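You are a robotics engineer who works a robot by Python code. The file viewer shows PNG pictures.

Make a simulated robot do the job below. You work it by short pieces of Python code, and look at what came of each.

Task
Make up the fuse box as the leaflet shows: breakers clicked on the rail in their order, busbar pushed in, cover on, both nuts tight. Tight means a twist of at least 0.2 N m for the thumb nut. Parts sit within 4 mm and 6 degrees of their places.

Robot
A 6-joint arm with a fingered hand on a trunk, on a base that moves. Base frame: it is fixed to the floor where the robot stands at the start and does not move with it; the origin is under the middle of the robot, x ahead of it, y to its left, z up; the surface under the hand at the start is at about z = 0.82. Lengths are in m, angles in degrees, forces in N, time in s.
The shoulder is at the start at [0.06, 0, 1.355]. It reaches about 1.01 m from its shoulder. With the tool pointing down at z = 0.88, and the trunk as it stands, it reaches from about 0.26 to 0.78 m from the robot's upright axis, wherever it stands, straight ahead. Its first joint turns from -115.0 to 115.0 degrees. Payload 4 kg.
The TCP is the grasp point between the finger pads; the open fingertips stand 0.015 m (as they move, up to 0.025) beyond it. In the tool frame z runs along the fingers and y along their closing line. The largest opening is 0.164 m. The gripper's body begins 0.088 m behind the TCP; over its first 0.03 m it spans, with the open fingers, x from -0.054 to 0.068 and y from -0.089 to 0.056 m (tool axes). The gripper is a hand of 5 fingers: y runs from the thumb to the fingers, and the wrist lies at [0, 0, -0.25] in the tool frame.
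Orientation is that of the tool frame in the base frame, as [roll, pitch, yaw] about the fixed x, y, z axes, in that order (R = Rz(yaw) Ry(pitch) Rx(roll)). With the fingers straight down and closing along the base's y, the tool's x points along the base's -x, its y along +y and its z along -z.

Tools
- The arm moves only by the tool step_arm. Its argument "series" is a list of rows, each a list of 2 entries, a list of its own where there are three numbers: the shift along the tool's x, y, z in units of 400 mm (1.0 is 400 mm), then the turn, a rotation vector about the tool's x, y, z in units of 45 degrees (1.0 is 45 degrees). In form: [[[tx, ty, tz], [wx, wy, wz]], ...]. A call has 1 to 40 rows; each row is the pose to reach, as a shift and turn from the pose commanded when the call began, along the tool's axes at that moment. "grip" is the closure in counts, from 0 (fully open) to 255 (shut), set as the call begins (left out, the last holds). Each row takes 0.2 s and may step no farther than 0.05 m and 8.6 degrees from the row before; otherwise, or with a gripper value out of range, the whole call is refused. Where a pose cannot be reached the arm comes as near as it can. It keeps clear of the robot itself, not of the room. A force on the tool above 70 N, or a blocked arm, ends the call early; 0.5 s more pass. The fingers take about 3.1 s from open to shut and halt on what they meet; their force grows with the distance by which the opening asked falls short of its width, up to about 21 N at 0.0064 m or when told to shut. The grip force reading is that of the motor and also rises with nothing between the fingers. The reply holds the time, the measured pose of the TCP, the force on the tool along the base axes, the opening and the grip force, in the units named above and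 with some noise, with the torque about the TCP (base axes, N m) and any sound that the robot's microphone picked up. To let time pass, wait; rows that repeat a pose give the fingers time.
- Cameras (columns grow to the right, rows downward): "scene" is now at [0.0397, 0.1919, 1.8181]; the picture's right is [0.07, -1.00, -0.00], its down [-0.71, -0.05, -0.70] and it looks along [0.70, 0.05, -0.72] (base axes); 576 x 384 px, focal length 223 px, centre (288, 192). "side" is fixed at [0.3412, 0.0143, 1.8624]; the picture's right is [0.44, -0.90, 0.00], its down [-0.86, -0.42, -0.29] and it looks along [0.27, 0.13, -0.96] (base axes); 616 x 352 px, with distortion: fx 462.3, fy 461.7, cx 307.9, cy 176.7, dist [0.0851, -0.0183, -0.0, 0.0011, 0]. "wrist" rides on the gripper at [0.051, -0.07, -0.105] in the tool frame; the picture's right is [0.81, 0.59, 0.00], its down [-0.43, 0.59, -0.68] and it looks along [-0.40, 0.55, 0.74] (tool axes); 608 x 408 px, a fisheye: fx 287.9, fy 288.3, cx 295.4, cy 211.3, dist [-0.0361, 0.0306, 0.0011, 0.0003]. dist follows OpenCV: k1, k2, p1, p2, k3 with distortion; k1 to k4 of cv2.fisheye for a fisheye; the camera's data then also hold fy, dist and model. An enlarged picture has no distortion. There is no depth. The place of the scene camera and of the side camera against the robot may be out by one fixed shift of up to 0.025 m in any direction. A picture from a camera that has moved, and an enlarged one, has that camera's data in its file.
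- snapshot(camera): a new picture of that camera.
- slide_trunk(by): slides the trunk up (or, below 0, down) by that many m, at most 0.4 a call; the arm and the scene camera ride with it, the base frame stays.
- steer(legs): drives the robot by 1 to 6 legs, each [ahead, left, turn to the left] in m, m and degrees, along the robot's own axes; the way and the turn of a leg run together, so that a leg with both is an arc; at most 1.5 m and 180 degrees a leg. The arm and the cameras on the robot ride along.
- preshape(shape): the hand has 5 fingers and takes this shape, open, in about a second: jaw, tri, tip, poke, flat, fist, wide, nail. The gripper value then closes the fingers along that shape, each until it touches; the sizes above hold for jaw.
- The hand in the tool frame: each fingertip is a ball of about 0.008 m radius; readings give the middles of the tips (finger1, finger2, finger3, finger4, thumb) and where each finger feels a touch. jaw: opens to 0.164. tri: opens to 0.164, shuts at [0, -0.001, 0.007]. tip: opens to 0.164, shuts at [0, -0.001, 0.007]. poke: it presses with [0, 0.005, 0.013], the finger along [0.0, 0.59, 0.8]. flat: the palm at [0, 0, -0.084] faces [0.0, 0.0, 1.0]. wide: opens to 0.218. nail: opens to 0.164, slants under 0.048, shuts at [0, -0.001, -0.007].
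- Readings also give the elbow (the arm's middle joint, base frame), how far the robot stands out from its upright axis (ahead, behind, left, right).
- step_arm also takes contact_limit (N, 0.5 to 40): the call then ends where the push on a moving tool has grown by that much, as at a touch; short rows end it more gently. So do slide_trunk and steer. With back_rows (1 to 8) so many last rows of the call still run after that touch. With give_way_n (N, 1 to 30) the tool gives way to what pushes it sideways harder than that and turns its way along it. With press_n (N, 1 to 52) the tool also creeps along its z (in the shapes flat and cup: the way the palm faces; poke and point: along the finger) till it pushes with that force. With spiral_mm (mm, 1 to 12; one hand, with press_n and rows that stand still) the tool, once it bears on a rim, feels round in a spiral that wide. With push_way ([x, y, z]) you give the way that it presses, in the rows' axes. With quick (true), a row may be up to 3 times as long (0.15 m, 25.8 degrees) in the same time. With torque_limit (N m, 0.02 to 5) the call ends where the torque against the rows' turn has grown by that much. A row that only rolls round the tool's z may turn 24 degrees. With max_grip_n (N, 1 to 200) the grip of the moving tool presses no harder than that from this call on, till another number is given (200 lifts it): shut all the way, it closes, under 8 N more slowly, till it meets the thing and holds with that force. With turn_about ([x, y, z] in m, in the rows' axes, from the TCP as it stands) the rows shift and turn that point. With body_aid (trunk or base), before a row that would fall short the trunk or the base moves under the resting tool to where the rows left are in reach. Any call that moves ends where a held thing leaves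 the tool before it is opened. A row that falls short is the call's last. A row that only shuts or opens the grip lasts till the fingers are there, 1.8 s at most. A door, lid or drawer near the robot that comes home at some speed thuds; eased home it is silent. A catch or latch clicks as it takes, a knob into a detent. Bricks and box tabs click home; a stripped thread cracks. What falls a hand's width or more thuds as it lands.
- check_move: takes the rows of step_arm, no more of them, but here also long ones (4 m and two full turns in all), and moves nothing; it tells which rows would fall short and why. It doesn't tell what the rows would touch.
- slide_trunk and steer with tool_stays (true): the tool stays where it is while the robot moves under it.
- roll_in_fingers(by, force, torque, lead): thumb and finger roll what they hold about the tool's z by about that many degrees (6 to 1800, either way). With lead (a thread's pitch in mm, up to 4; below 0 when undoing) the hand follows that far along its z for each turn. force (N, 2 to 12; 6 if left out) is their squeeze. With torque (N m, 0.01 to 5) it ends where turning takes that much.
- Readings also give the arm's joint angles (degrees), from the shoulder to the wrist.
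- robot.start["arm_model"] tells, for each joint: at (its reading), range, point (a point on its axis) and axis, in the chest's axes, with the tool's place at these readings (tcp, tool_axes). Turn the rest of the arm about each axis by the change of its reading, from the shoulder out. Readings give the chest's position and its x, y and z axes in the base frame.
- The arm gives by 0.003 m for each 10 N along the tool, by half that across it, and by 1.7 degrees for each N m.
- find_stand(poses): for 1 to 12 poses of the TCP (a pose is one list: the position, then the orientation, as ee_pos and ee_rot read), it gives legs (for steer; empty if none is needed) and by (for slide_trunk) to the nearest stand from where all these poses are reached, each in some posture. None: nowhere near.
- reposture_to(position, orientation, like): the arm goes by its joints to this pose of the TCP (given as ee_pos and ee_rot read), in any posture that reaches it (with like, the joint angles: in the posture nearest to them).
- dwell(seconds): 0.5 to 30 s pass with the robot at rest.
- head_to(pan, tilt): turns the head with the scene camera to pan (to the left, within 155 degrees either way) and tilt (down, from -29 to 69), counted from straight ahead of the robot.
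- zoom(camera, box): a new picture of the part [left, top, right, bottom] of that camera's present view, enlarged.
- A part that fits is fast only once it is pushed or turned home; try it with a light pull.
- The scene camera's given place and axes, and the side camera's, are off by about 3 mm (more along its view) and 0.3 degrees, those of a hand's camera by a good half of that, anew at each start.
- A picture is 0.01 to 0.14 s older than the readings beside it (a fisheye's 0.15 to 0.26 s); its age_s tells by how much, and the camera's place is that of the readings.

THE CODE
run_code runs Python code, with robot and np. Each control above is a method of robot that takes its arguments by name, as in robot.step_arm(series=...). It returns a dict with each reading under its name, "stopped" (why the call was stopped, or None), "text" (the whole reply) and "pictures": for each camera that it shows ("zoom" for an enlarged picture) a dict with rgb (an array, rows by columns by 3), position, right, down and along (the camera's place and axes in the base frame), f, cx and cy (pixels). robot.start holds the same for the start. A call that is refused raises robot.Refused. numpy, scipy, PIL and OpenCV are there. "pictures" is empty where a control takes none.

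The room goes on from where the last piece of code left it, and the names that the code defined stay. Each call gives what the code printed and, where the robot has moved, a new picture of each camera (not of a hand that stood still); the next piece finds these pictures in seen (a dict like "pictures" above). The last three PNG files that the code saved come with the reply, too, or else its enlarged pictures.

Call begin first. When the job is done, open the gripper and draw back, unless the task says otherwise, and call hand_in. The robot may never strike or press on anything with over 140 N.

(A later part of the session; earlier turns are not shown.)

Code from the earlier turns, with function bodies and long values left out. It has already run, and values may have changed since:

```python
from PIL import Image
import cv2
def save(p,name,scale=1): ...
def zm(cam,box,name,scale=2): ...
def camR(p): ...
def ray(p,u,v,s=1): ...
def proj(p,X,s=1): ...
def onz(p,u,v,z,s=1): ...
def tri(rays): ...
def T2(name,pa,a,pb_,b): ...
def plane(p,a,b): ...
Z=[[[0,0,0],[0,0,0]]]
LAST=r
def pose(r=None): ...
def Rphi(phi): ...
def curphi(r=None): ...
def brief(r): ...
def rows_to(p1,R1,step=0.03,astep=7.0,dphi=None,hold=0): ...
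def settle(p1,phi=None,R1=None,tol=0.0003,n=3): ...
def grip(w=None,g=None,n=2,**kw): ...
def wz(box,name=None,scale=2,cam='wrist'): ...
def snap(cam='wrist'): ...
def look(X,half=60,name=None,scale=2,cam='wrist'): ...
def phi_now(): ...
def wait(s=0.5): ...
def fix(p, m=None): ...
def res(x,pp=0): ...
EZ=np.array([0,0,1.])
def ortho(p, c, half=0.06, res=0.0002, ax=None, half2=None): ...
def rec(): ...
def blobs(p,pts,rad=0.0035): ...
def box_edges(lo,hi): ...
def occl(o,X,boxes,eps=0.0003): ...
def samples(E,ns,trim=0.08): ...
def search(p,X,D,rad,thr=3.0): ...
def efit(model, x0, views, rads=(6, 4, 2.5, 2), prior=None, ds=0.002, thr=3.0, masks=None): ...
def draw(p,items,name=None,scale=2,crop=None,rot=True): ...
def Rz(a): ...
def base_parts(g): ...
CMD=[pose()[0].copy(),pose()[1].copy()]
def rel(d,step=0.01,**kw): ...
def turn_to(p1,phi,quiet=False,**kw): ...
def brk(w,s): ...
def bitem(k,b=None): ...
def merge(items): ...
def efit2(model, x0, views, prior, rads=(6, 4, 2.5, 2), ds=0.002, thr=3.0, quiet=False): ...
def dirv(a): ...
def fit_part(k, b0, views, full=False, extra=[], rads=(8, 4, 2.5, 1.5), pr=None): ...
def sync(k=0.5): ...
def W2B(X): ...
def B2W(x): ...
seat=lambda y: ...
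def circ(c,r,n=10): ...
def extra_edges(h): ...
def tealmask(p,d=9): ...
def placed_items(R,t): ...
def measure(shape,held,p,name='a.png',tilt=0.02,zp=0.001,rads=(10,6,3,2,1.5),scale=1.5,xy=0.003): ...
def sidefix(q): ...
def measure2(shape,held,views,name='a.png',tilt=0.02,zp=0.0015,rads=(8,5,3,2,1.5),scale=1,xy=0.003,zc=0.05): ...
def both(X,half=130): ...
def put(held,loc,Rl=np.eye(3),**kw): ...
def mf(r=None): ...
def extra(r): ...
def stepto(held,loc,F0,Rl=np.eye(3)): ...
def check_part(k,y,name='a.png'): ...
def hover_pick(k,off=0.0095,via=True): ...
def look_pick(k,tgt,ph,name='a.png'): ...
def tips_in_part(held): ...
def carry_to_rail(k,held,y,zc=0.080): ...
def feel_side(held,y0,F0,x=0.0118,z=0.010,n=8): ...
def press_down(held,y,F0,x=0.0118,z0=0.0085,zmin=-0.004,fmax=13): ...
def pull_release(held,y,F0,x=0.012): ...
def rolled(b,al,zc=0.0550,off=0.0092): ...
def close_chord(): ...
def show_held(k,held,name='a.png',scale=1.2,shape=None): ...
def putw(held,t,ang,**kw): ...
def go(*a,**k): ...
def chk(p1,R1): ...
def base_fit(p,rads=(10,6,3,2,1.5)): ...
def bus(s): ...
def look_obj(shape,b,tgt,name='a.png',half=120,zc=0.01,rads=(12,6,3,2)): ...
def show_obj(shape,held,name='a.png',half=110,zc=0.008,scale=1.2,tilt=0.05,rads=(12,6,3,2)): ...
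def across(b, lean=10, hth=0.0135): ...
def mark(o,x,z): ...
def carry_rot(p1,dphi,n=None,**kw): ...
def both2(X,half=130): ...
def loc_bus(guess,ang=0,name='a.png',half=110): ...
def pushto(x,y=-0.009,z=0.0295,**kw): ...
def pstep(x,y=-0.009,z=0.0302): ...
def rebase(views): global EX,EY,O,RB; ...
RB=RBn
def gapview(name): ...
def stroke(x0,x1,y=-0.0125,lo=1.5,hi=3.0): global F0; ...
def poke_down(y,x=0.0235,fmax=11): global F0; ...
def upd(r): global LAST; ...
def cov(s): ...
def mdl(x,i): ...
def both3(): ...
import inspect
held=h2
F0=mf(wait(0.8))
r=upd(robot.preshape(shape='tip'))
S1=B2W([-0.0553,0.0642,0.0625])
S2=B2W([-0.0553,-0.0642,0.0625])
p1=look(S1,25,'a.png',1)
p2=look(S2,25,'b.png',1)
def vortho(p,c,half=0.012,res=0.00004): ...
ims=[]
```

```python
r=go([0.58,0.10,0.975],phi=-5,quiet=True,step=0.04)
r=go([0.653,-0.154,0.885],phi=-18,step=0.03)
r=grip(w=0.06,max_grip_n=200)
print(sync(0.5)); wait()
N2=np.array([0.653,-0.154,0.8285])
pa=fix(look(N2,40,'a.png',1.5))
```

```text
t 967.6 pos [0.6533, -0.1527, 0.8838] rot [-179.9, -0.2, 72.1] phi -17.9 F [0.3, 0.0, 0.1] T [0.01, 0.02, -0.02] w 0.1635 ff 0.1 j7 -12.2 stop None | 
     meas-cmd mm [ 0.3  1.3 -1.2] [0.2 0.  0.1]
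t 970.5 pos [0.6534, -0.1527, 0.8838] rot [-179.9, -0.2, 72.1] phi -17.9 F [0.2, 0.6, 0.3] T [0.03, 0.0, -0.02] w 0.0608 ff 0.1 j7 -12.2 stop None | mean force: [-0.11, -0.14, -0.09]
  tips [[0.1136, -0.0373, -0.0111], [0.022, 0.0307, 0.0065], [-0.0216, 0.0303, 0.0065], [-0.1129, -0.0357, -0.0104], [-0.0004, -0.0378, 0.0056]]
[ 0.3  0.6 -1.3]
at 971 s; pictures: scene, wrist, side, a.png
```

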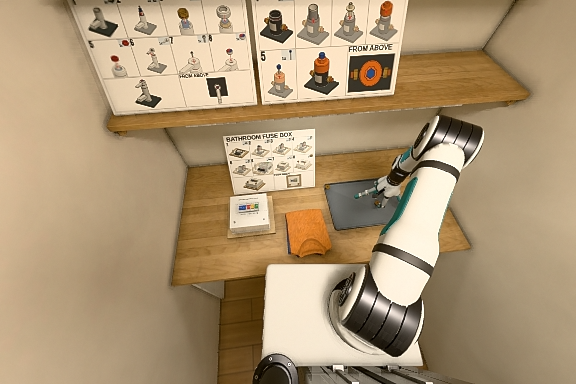

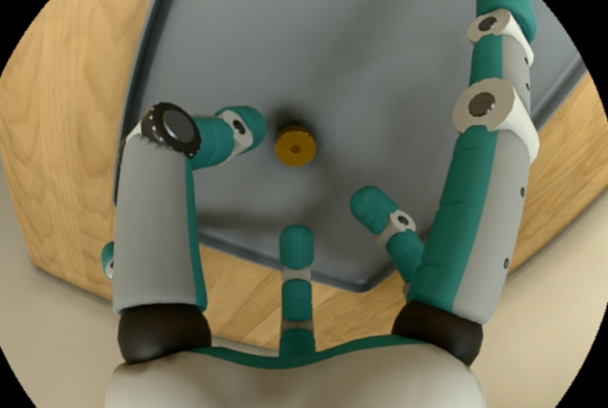

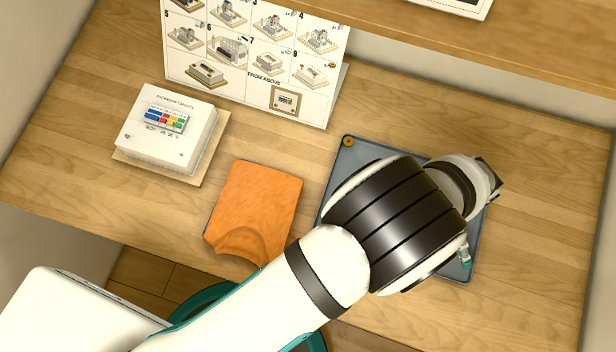

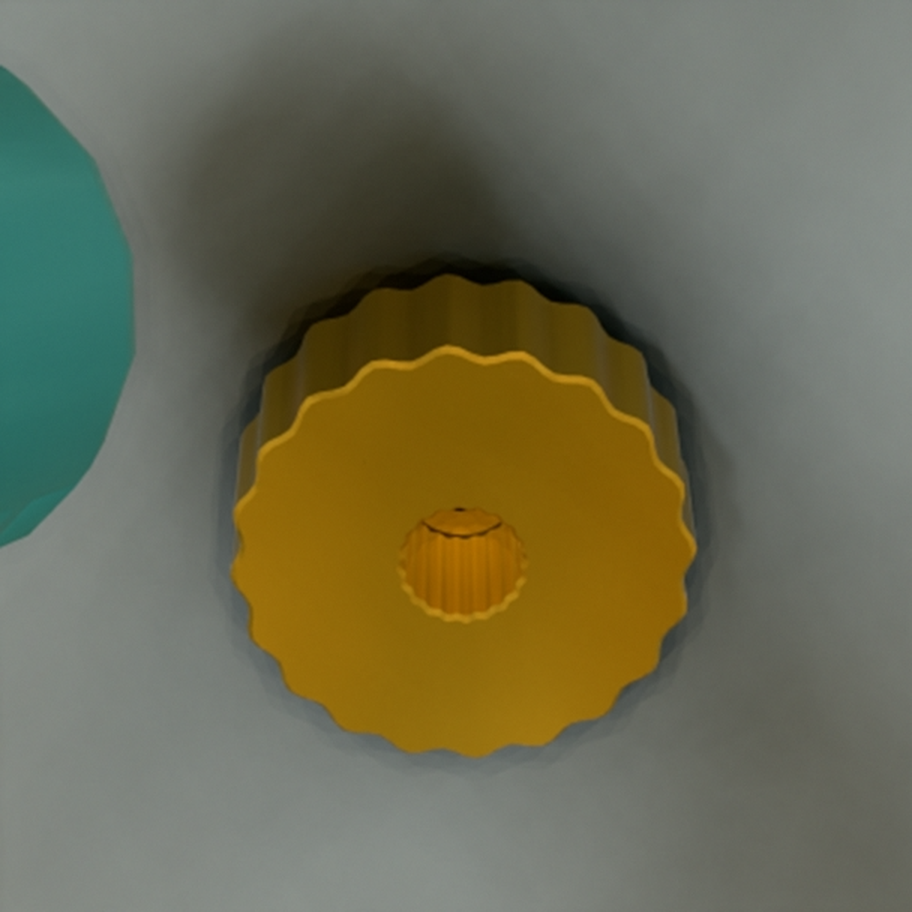

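```python
vsn=[pa]
for ph,d in ((60,[0.0,0.0]),(-100,[0,0]),(-18,[0.0,0.0])):
    r=turn_to([0.653+d[0],-0.154+d[1],0.872],ph,quiet=True); wait(); sync(0.3)
    vsn.append(fix(look(N2,40)))
def nutshape(r=0.0137,h=0.010,rh=0.0037,n=24,ph=None):
    E=circ([0,0,h],r,n)+circ([0,0,0],r,n)+circ([0,0,h],rh,12)
    Bx=[]
    for a in np.radians([10,25,45,65,80]):
        q=r*0.985; Bx.append(([-q*np.cos(a),-q*np.sin(a),0.0002],[q*np.cos(a),q*np.sin(a),h-0.0002]))
    return E,Bx
for p in vsn: p['mask']=tealmask(p)
def m(x,i):
    return [(*nutshape(0.0137+x[3],0.010+x[4],0.0037+x[5]),np.eye(3),np.array([0.653,-0.154,0.8235])+x[:3]+x[6+3*i:9+3*i])]
x=efit2(m,np.zeros(6+3*len(vsn)),vsn,[0.004,0.004,0.002,0.002,0.003,0.001]+[0.0003]*(3*len(vsn)),rads=(40,25,12,8,6),ds=0.0007)
print((x*1000).round(2))
Image.fromarray(np.hstack([draw(p,[(m(x,i)[0],(255,0,0))],scale=0.7) for i,p in enumerate(vsn)])).save('a.png')
```

```text
efit n 821 inl 198 med 2.08
[-0.21 -0.64  6.64 -0.86 -1.85 -1.81  0.28 -0.21  0.1  -0.44  0.78  0.24  0.35 -0.77  0.09 -0.19  0.21 -0.27]
at 984 s; pictures: scene, wrist, side, a.png
```

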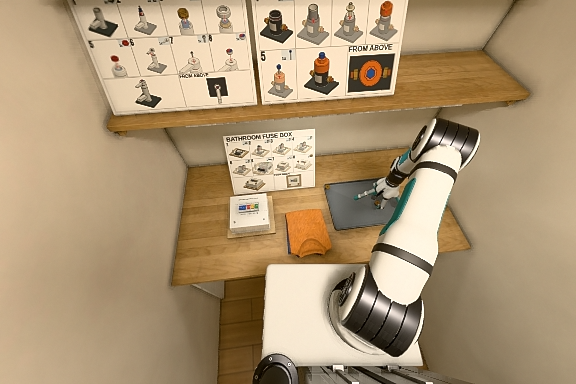

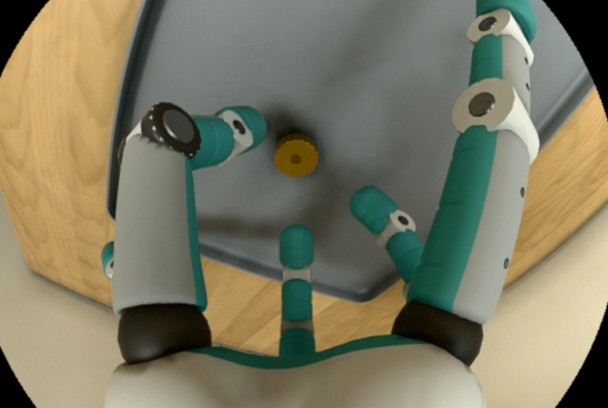

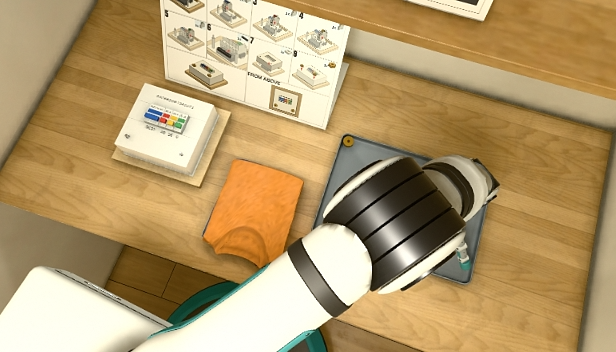

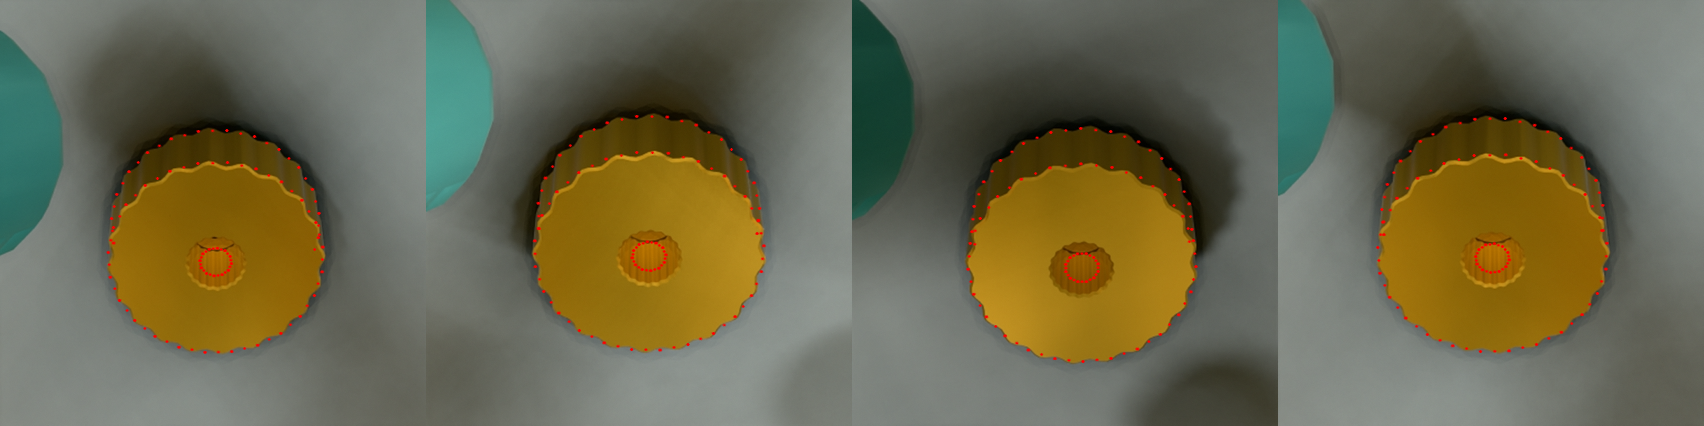

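```python
N2=np.array([0.6528,-0.1546,0.834])
r=turn_to([0.62,-0.02,0.868],-125,quiet=True); wait(); print(sync(0.3))
pb=fix(look(N2,25,'a.png',1.5)); vsn.append(pb)
print(np.degrees(np.arctan2(pb['position'][2]-N2[2],np.linalg.norm(pb['position'][:2]-N2[:2]))))
```

```text
[-0.1  1.  -0.8]
39.31674881570657
at 988 s; pictures: scene, wrist, side, a.png
```

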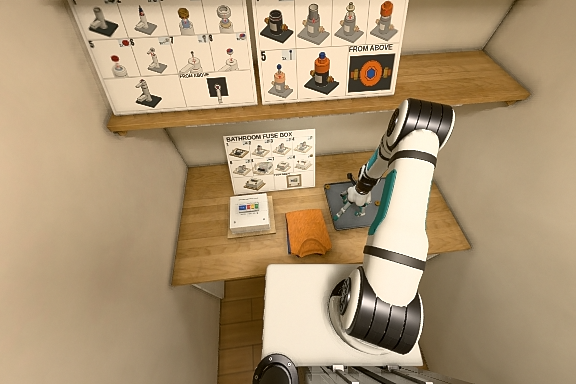

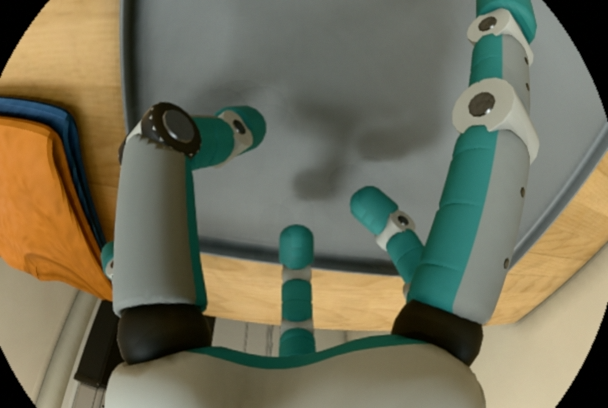

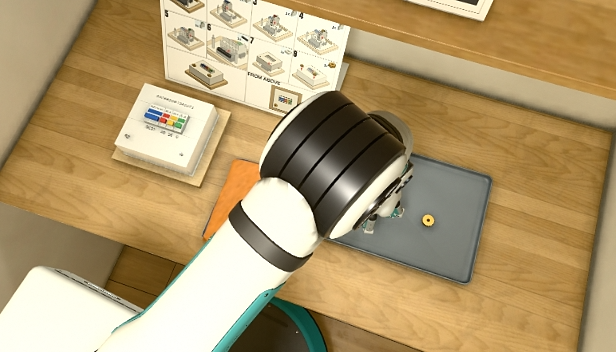

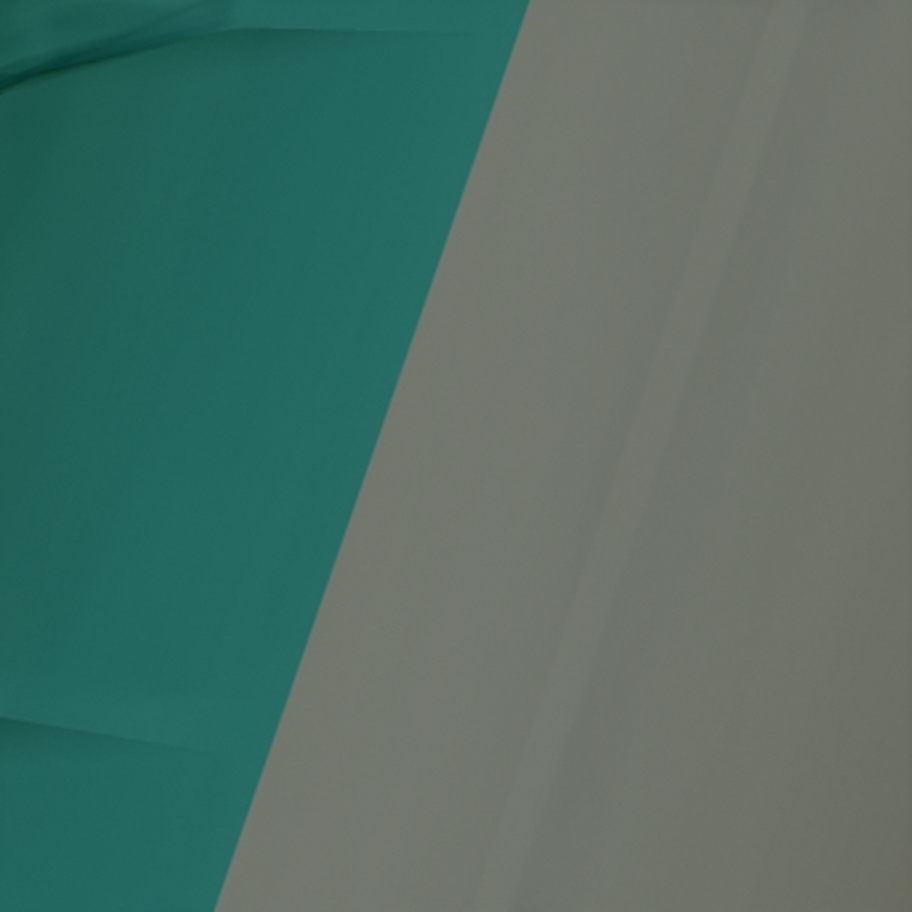

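```python
vsn.pop()
r=turn_to([0.62,-0.045,0.862],-52,quiet=True); wait(); print(sync(0.3))
pb=fix(look(N2,25,'a.png',1.5)); vsn.append(pb)
print(np.degrees(np.arctan2(pb['position'][2]-N2[2],np.linalg.norm(pb['position'][:2]-N2[:2]))))
```

```text
[-0.2 -0.4  1.2]
34.202946696741044
at 991 s; pictures: scene, wrist, side, a.png
```

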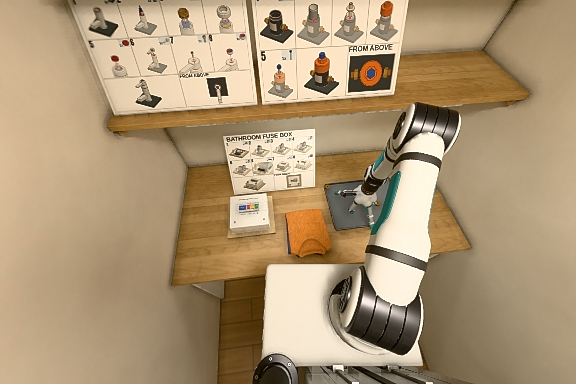

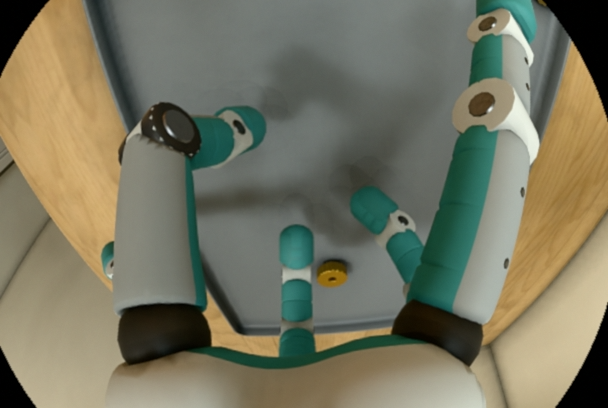

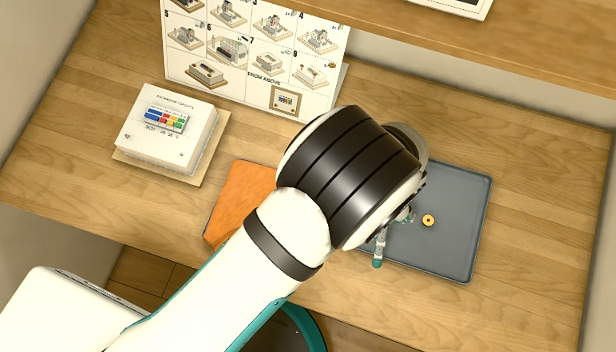

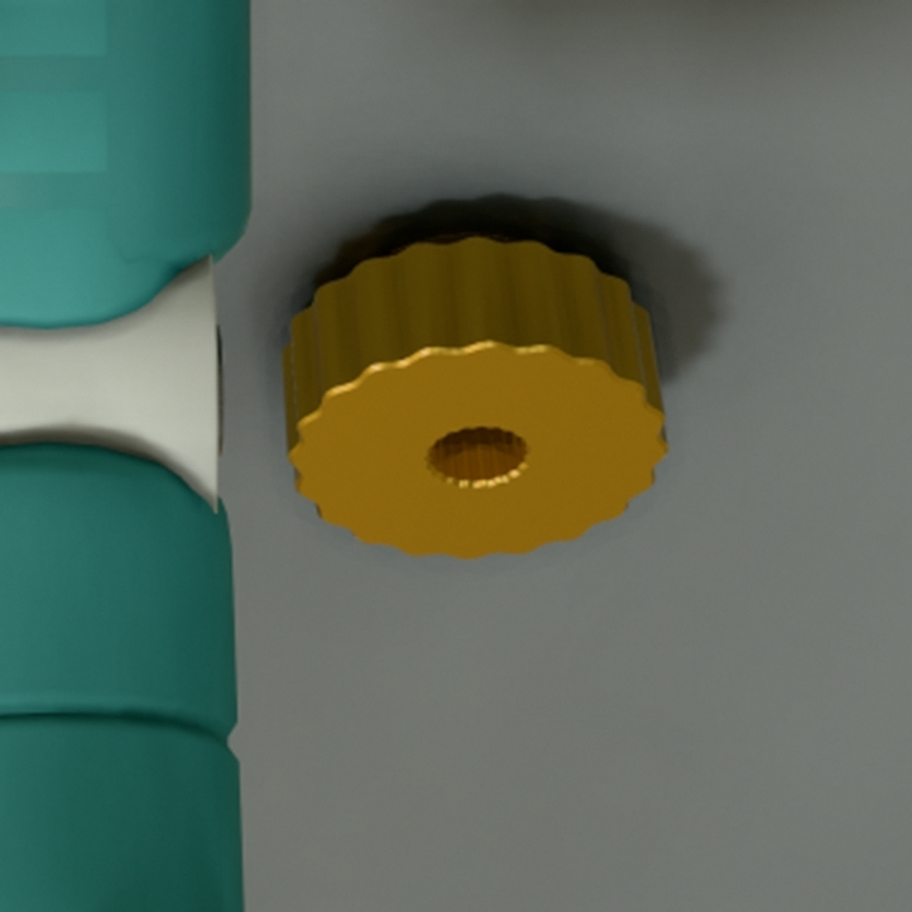

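```python
def nutshape(r=0.0128,h=0.0085,rh=0.0034,ph=0.0,a=0.0003,lob=True):
    n=80; t=np.linspace(0,2*np.pi,n+1); rr=r+(a*np.cos(20*t) if lob else 0*t); t=t+ph
    E=[]
    for z in (0,-h):
        Q=np.c_[rr*np.cos(t),rr*np.sin(t),np.full(n+1,z)]; E+=[(Q[i],Q[i+1]) for i in range(n)]
    E+=circ([0,0,0],rh,16)
    Bx=[]
    for b in np.radians([8,20,32,45,58,70,82]):
        q=(r-a)*0.99; Bx.append(([-q*np.cos(b),-q*np.sin(b),-h+0.0001],[q*np.cos(b),q*np.sin(b),-0.0001]))
    return E,Bx
def nutmask(p):
    h=cv2.cvtColor(p['rgb'],cv2.COLOR_RGB2HSV); return ((h[...,0]>10)&(h[...,0]<32)&(h[...,1]>170)&(h[...,2]>35))
vsn[-1]['mask']=tealmask(vsn[-1])
# lobe phase from the top outline
p=vsn[3]; c=np.array([0.6526,-0.1544,0.8380]); im=ortho(p,c,0.017,0.00005,(np.array([1.,0,0]),np.array([0,1.,0]))); mk=nutmask({'rgb':im})
t=np.radians(np.arange(-54-80,-54+80,0.5)); rs=np.arange(0.010,0.016,0.00002)
rad=np.array([rs[0]+0.00002*mk[np.round(340-rs*np.cos(a)/0.00005).astype(int),np.round(340-rs*np.sin(a)/0.00005).astype(int)].sum() for a in t])
A=np.c_[np.ones_like(t),np.cos(t),np.sin(t),np.cos(20*t),np.sin(20*t)]; k=np.linalg.lstsq(A,rad,rcond=None)[0]; print(k*1000); ph0=np.arctan2(k[4],k[3])/20; amp=np.hypot(k[3],k[4])
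def m(x,i):
    return [(*nutshape(0.0128+x[3],0.0085+x[4],0.0034+x[5],ph0+x[6],amp),np.eye(3),np.array([0.6528,-0.1546,0.8380])+x[:3]+x[7+3*i:10+3*i])]
x=efit2(m,np.zeros(7+3*len(vsn)),vsn,[0.004,0.004,0.002,0.002,0.003,0.0003,0.03]+[0.0006]*(3*len(vsn)),rads=(14,8,5,3),ds=0.002)
print((x*1000).round(2))
Image.fromarray(np.hstack([draw(p,[(m(x,i)[0],(255,0,0))],scale=1.0)[100:540,100:520] for i,p in enumerate(vsn)][1:])).save('a.png')
```

```text
[12.6829  0.0706  0.0444  0.0539  0.284 ]
  efit n 2060 inl 1854 med 0.28
[ 0.22  0.11  0.48 -0.1  -0.06 -0.01 -3.26  0.11 -0.38 -0.15 -0.88  0.57  0.56  0.31 -0.67  0.49 -0.34  0.07 -0.46  0.77  0.4  -0.41]
at 991 s; pictures: a.png
```

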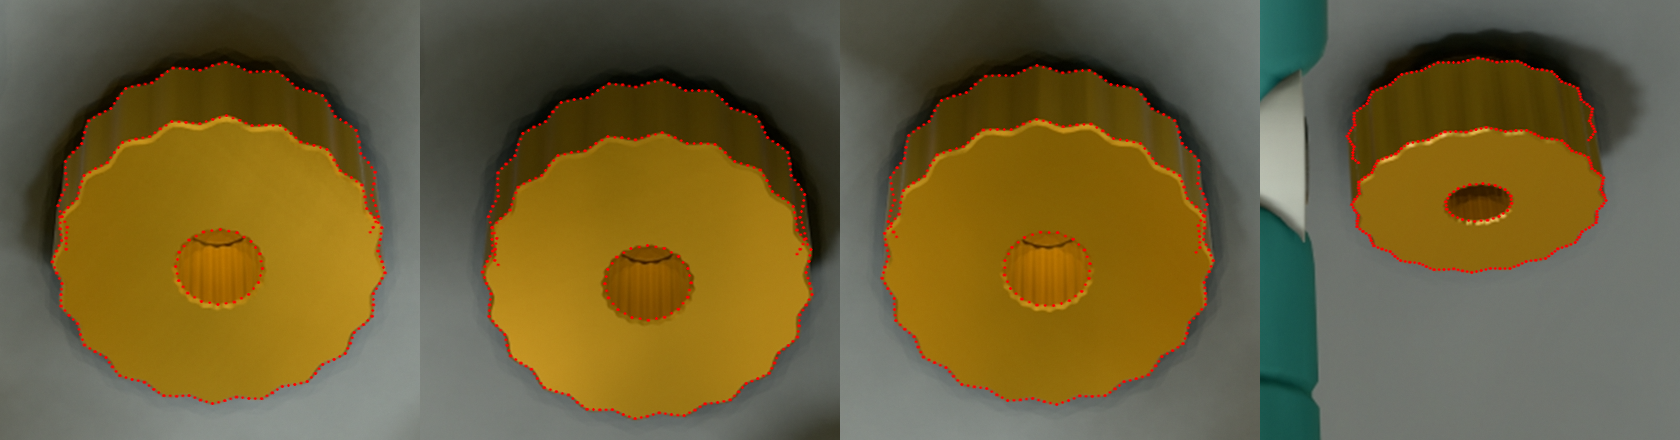

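```python
NUT=nutshape(0.0127,0.0084,0.0034,0,0.0003); NUTR=nutshape(0.01275,0.0084,0.0034,0,0.0,False)
N2=np.array([0.6530,-0.1545,0.8385]); phN=ph0+x[6]
r=go([0.62,-0.045,0.875],quiet=True)
r=turn_to([N2[0],N2[1],0.872],-18,quiet=True)
r=grip(w=0.038)
r=go([N2[0],N2[1],0.850],step=0.008,quiet=True); wait(); print(sync(0.3))
def nutfit(p,c,ph,fixz=0.0003):
    p['mask']=tealmask(p)
    mm=lambda x,i:[(*NUT,Rz(np.degrees(ph+x[3])),np.array(c)+x[:3])]
    x=efit2(mm,np.zeros(4),[p],[0.002,0.002,fixz,0.03],rads=(20,12,6,3),ds=0.002); return np.array(c)+x[:3],ph+x[3],draw(p,[(mm(x,0)[0],(255,0,0))],scale=1)
p=fix(look(N2,60)); c,ph,im=nutfit(p,N2,phN); print(c,(c-N2)*1000,CMD[0]); Image.fromarray(im).save('a.png')
F0=mf(wait())
for z in np.arange(0.846,0.838,-0.001):
    r=go([N2[0],N2[1],z],hold=3,quiet=True,step=0.002); F=mf()-F0; print(round(z,4),r['ee_pos'],F.round(1),r.get('touch'))
    if F[2]>1.0: break
```

```text
t 994.5 pos [0.6529, -0.1536, 0.8711] rot [-179.8, -0.2, 72.0] phi -18.0 F [0.1, 0.2, -0.4] T [0.02, 0.0, 0.04] w 0.037 ff 0.1 j7 -11.9 stop None | mean force: [0.08, 0.1, -0.15]
  tips [[0.1094, -0.0352, -0.0069], [0.014, 0.02, 0.0063], [-0.0142, 0.0201, 0.0056], [-0.1103, -0.0359, -0.0082], [-0.0002, -0.0245, 0.0045]]
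[ 1.3  0.5 -0. ]
  efit n 389 inl 358 med 0.24
[ 0.6536 -0.1523  0.8382] [ 0.5892  2.2109 -0.3255] [ 0.6534 -0.1544  0.85  ]
0.846 [0.654, -0.1551, 0.8446] [ 0.3 -0.2 -0.2] None
0.845 [0.6542, -0.155, 0.8438] [-0.   0.2 -0.2] None
0.844 [0.6542, -0.155, 0.8439] [ 0.4  0.2 -0. ] None
0.843 [0.6525, -0.1546, 0.8424] [ 0.8 -0.1 -0.3] None
0.842 [0.6537, -0.1557, 0.8406] [ 0.4 -0.1 -0.4] None
0.841 [0.653, -0.1546, 0.8396] [ 0.   0.3 -0.1] None
0.84 [0.6541, -0.1546, 0.84] [-0.  -0.3  1.4] [None, [0.0114, 0.0229, 0.0161], [-0.0161, 0.0205, 0.0151], None, [-0.0023, -0.0284, 0.0156]]
at 1003 s; pictures: scene, wrist, side, a.png
```

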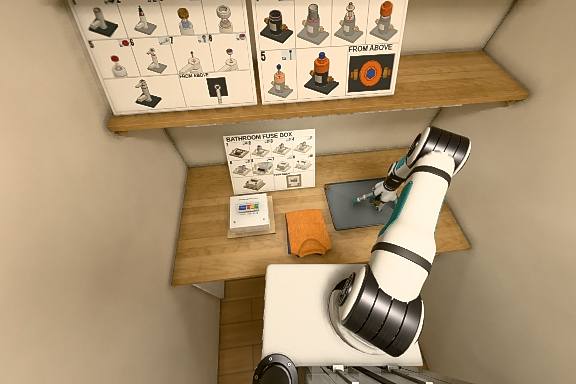

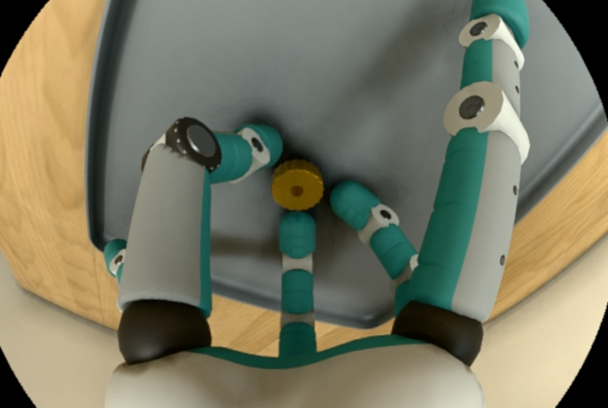

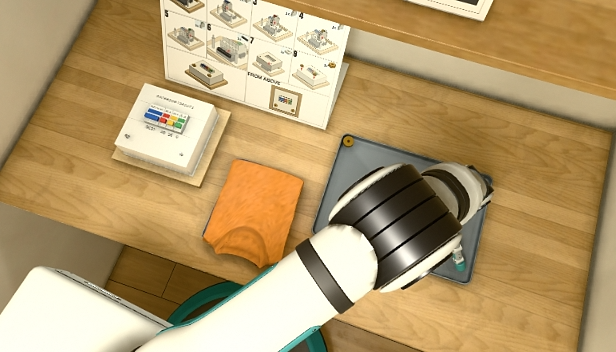

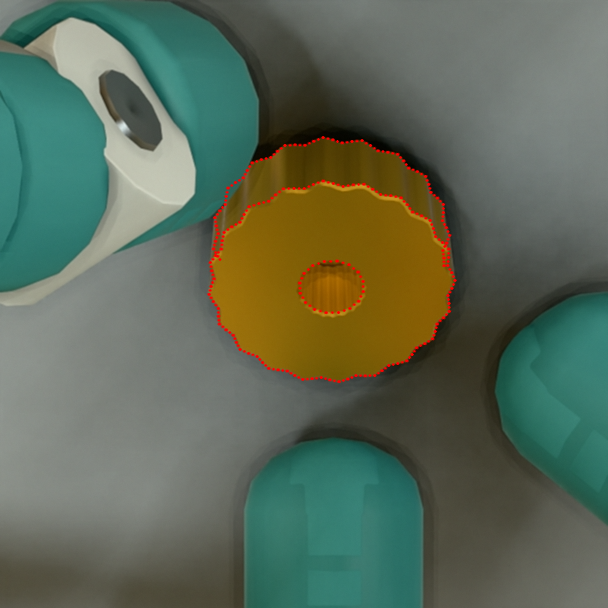

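```python
CAMT=np.array([0.0507,-0.0703,-0.1045])
def toolcam(p):
    # the wrist picture expressed in the tool frame (fixed mount)
    return p
r=go([N2[0],N2[1],0.842],hold=2,quiet=True,step=0.002); wait()
L=[]
for i in range(4):
    wait(); p=fix(look(N2,60)); c,ph,im=nutfit(p,N2,phN,0.0001); pe,Re=p['ee']; L.append(np.r_[Re.T@(c-pe),Re.T@(np.array(p['position'])-pe)]); print((L[-1]*1000).round(1),c,pe)
```

```text
  efit n 408 inl 366 med 0.34
[   1.1    0.2    1.5   52.2  -71.9 -110.3] [ 0.6543 -0.1544  0.8387] [ 0.6538 -0.1554  0.8402]
  efit n 406 inl 365 med 0.35
[   1.1    0.2    1.5   52.2  -71.9 -110.3] [ 0.6543 -0.1544  0.8387] [ 0.6538 -0.1554  0.8402]
  efit n 408 inl 362 med 0.33
[   1.1    0.2    1.5   52.2  -71.9 -110.3] [ 0.6543 -0.1544  0.8387] [ 0.6538 -0.1554  0.8402]
  efit n 411 inl 370 med 0.35
[   1.1    0.2    1.5   52.2  -71.9 -110.3] [ 0.6543 -0.1544  0.8387] [ 0.6538 -0.1554  0.8402]
at 1007 s; pictures: scene, wrist, side, 1228_zoom.png, 1231_zoom.png, 1234_zoom.png
```

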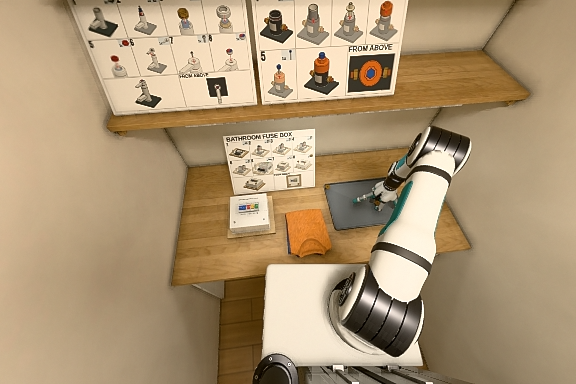

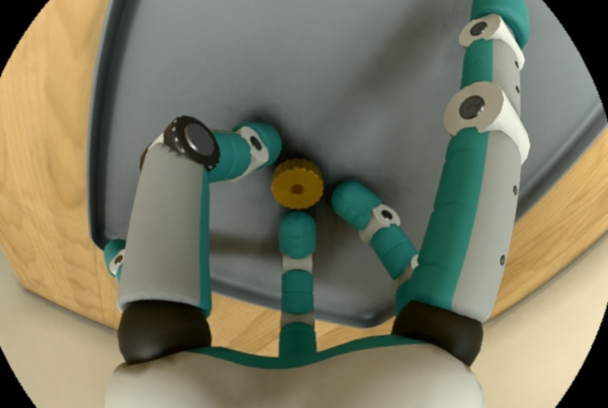

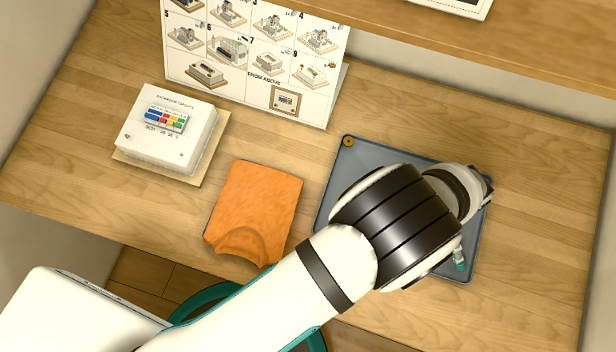

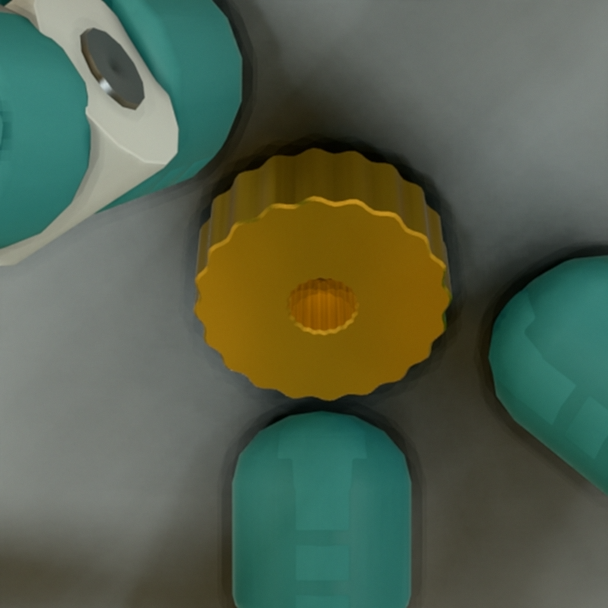

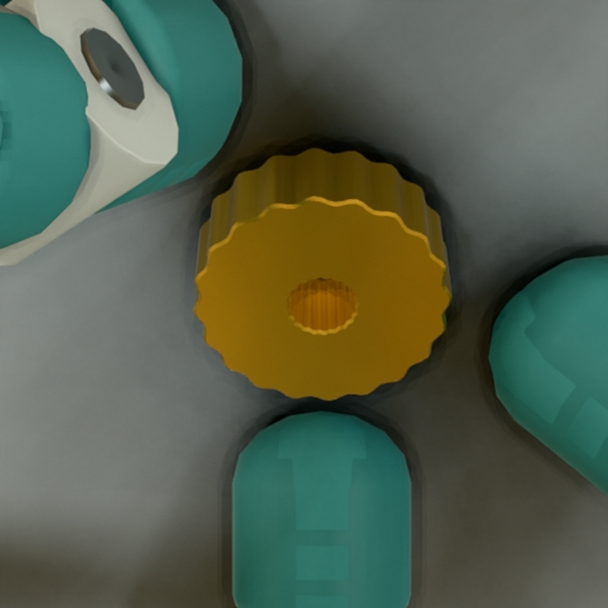

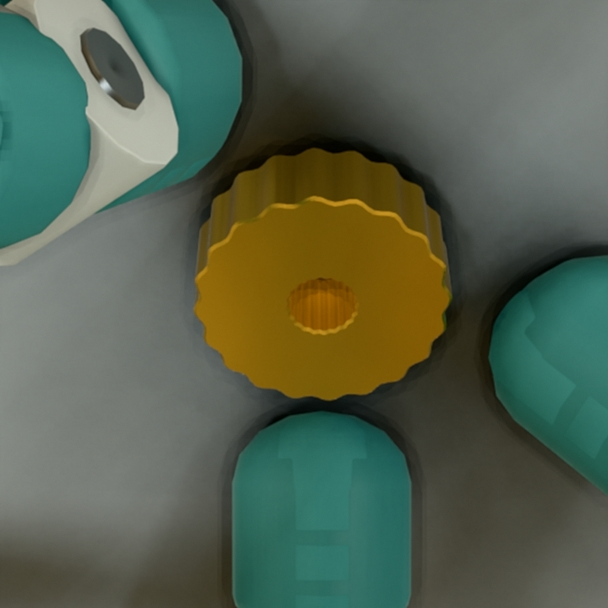

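```python
r=grip(g=255,n=6,max_grip_n=5)
wait(); p=fix(look(N2,60)); c,ph,im=nutfit(p,N2,phN,0.0005); pe,Re=p['ee']; print((Re.T@(c-pe)*1000).round(1),np.degrees(ph-phN)); Image.fromarray(im).save('a.png')
print(LAST['text'])
```

```text
t 1009.1 pos [0.6537, -0.1554, 0.8403] rot [-179.8, -0.2, 72.0] phi -18.0 F [-0.5, -0.4, 0.4] T [0.02, -0.03, 0.01] w 0.0197 ff 5.2 j7 -11.9 stop None | mean force: [0.0, -0.07, 0.26] | touch: [-, [0.008, 0.0104, 0.0067], [-0.0067, 0.0095, 0.0066], -, [-0.0005, -0.0119, 0.0074]]
  tips [[0.0987, -0.0318, 0.0007], [0.0112, 0.0157, 0.0073], [-0.0107, 0.0147, 0.0065], [-0.0961, -0.0307, 0.002], [0.0007, -0.0178, 0.0069]]
  efit n 245 inl 220 med 0.32
[1.  0.2 1.3] 0.8993706880288302
clock: 1009.6
ee_pos: [0.6538, -0.1554, 0.8403]
ee_rot: [-179.8, -0.2, 72.0]
ft_force: [-0.1, -0.4, 1.0]
mean force: [-0.48, -0.01, -0.1]
ft_torque: [0.04, -0.06, -0.01]
gripper_width: 0.0197
finger_force: 4.7
shape: tip
fingertips: [[0.1027, -0.0325, -0.0015], [0.0112, 0.0157, 0.0073], [-0.0107, 0.0147, 0.0065], [-0.0946, -0.0301, 0.0028], [0.0007, -0.0178, 0.0069]]
touch: [-, [0.0083, 0.0105, 0.0071], [-0.0067, 0.0104, 0.0075], -, [-0.0003, -0.0121, 0.0071]]
joint angles: [29.6, 72.1, 0.0, 78.8, 0.4, 29.2, -11.9]
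elbow: [0.4524, -0.0412, 1.4263]
trunk travel left (down, up): [-0.884, 0.106]
robot x, y, heading: [0.0867, 0.1321, 0.1]
stands out: [0.626, 0.337, 0.308, 0.378]
chest position: [0.0918, 0.1295, 1.3555]
chest axes: [[1.0, -0.0007, -0.0018], [0.0007, 1.0, 0.0004], [0.0018, -0.0004, 1.0]]
head pan, tilt: [0.0, 58.0]
at 1010 s; pictures: scene, wrist, side, a.png
```

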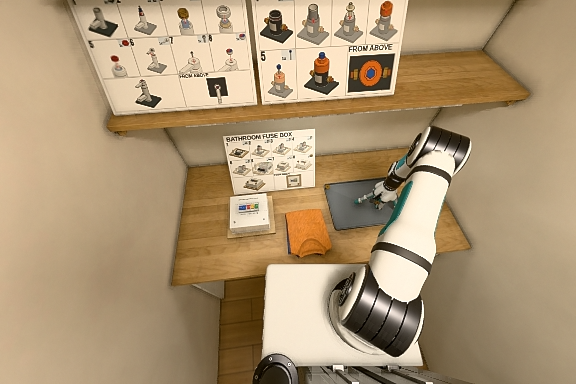

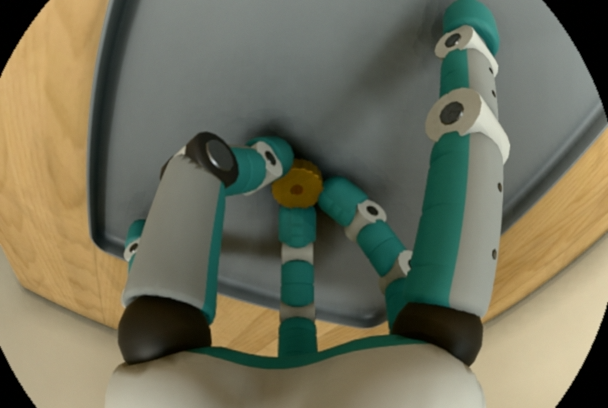

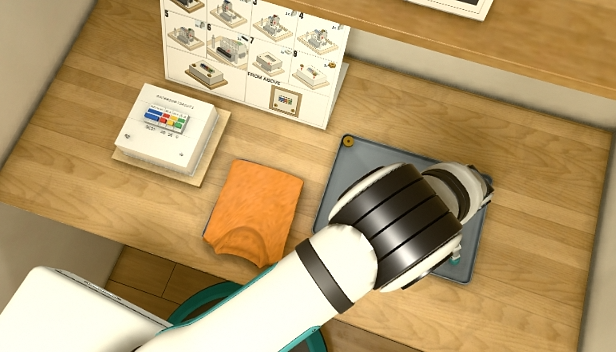

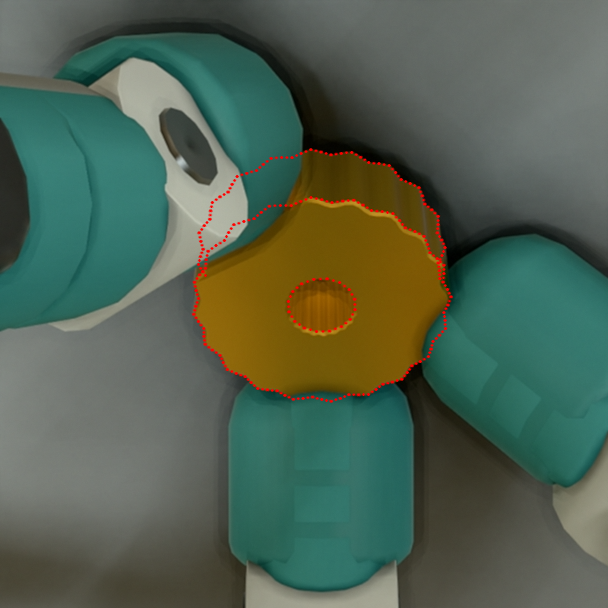

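```python
t0=LAST['clock']
r=upd(robot.roll_in_fingers(by=24,force=5)); print(r['text'])
wait(); p=fix(look(N2,60)); c,ph2,im=nutfit(p,N2,ph-np.radians(24),0.0005); pe,Re=p['ee']; print((Re.T@(c-pe)*1000).round(1),np.degrees(ph2-ph)); Image.fromarray(im).save('a.png')
```

```text
clock: 1015.9
ee_pos: [0.6537, -0.1552, 0.8403]
ee_rot: [-179.8, -0.2, 47.9]
ft_force: [0.2, 0.0, 0.4]
mean force: [0.01, 0.11, 0.11]
ft_torque: [-0.04, -0.04, -0.01]
gripper_width: 0.0282
finger_force: 0.1
shape: tip
fingertips: [[0.1109, -0.0365, -0.009], [0.0135, 0.0195, 0.0068], [-0.0138, 0.0177, 0.0059], [-0.1115, -0.0354, -0.0084], [0.0005, -0.0228, 0.0074]]
joint angles: [29.7, 72.0, 0.0, 79.0, 0.8, 28.9, 11.7]
elbow: [0.4499, -0.0418, 1.4276]
trunk travel left (down, up): [-0.884, 0.106]
robot x, y, heading: [0.0867, 0.1321, 0.1]
stands out: [0.63, 0.337, 0.308, 0.356]
chest position: [0.0918, 0.1295, 1.3555]
chest axes: [[1.0, -0.0007, -0.0019], [0.0007, 1.0, 0.0004], [0.0019, -0.0004, 1.0]]
head pan, tilt: [0.0, 58.0]
fingers rolled: 24.0
strokes: 1
  efit n 354 inl 300 med 0.27
[ 1.1 -0.8  2.5] -23.835788030823345
at 1016 s; pictures: scene, wrist, side, a.png
```

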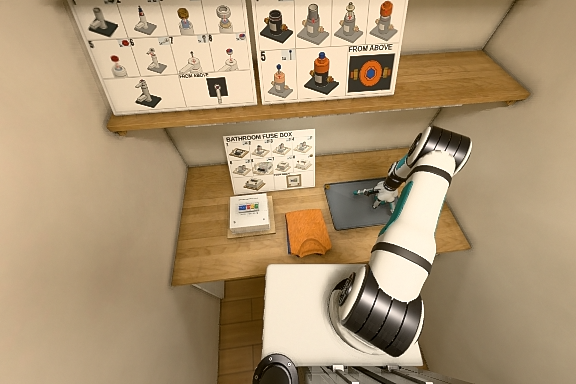

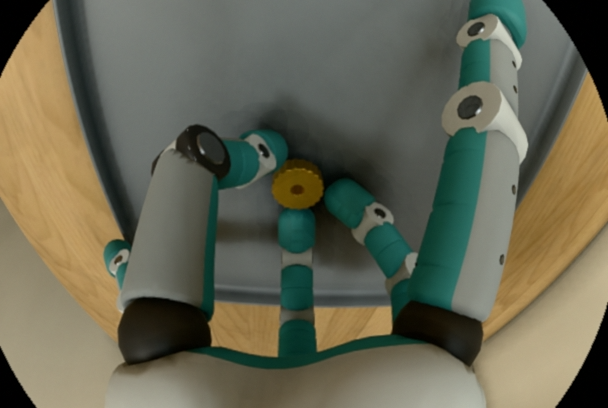

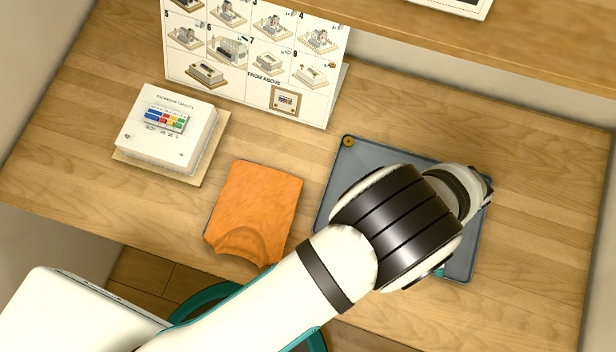

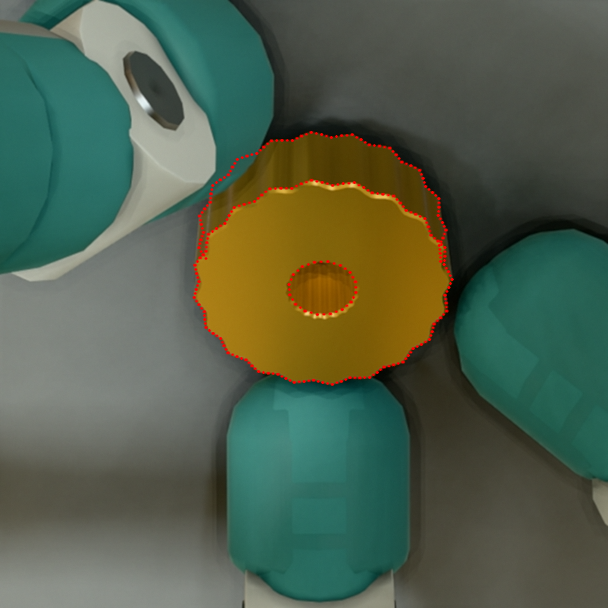

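```python
CMD[1]=Rphi(-42.0); phN=ph2
r=grip(w=0.036)
def nut_tool(c0,ph,name=None,half=60,fz=0.0005):
    p=fix(look(c0,half)); c,ph,im=nutfit(p,c0,ph,fz); pe,Re=p['ee']
    if name: Image.fromarray(im).save(name)
    return c,ph,Re.T@(c-pe)
cs=[]
for a in (-42,-18,10):
    r=go([N2[0],N2[1],0.8428],phi=a,quiet=True,hold=1); wait(); c,ph,t=nut_tool(N2,phN,fz=0.0001); print(a,c,(t*1000).round(1),LAST['ee_pos']); cs.append(Rphi(a)@t)
print(np.array(cs)*1000)
```

```text
t 1017.2 pos [0.6537, -0.1552, 0.8403] rot [-179.8, -0.2, 47.9] phi -42.1 F [-0.4, -0.2, -0.9] T [0.02, 0.0, -0.05] w 0.0348 ff 0.1 j7 11.7 stop None | mean force: [-0.23, 0.27, 0.05]
  tips [[0.1112, -0.036, -0.0089], [0.0154, 0.0213, 0.0068], [-0.015, 0.0208, 0.0058], [-0.1119, -0.0359, -0.0101], [0.0006, -0.0258, 0.0068]]
  efit n 422 inl 372 med 0.26
-42 [ 0.6536 -0.1533  0.8385] [ 0.7 -2.   3.8] [0.6546, -0.1552, 0.8423]
  efit n 417 inl 365 med 0.29
-18 [ 0.6531 -0.1549  0.8386] [-0.4 -1.1  3.6] [0.6542, -0.1548, 0.8422]
  efit n 421 inl 366 med 0.34
10 [ 0.6531 -0.154   0.8383] [ 1.4 -1.1  3.6] [0.6544, -0.1552, 0.8419]
[[-0.984   1.8603 -3.8371]
 [-1.1623 -0.0501 -3.5581]
 [-1.2996  1.154  -3.6077]]
at 1022 s; pictures: scene, wrist, side, 1250_zoom.png, 1254_zoom.png, 1258_zoom.png
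```

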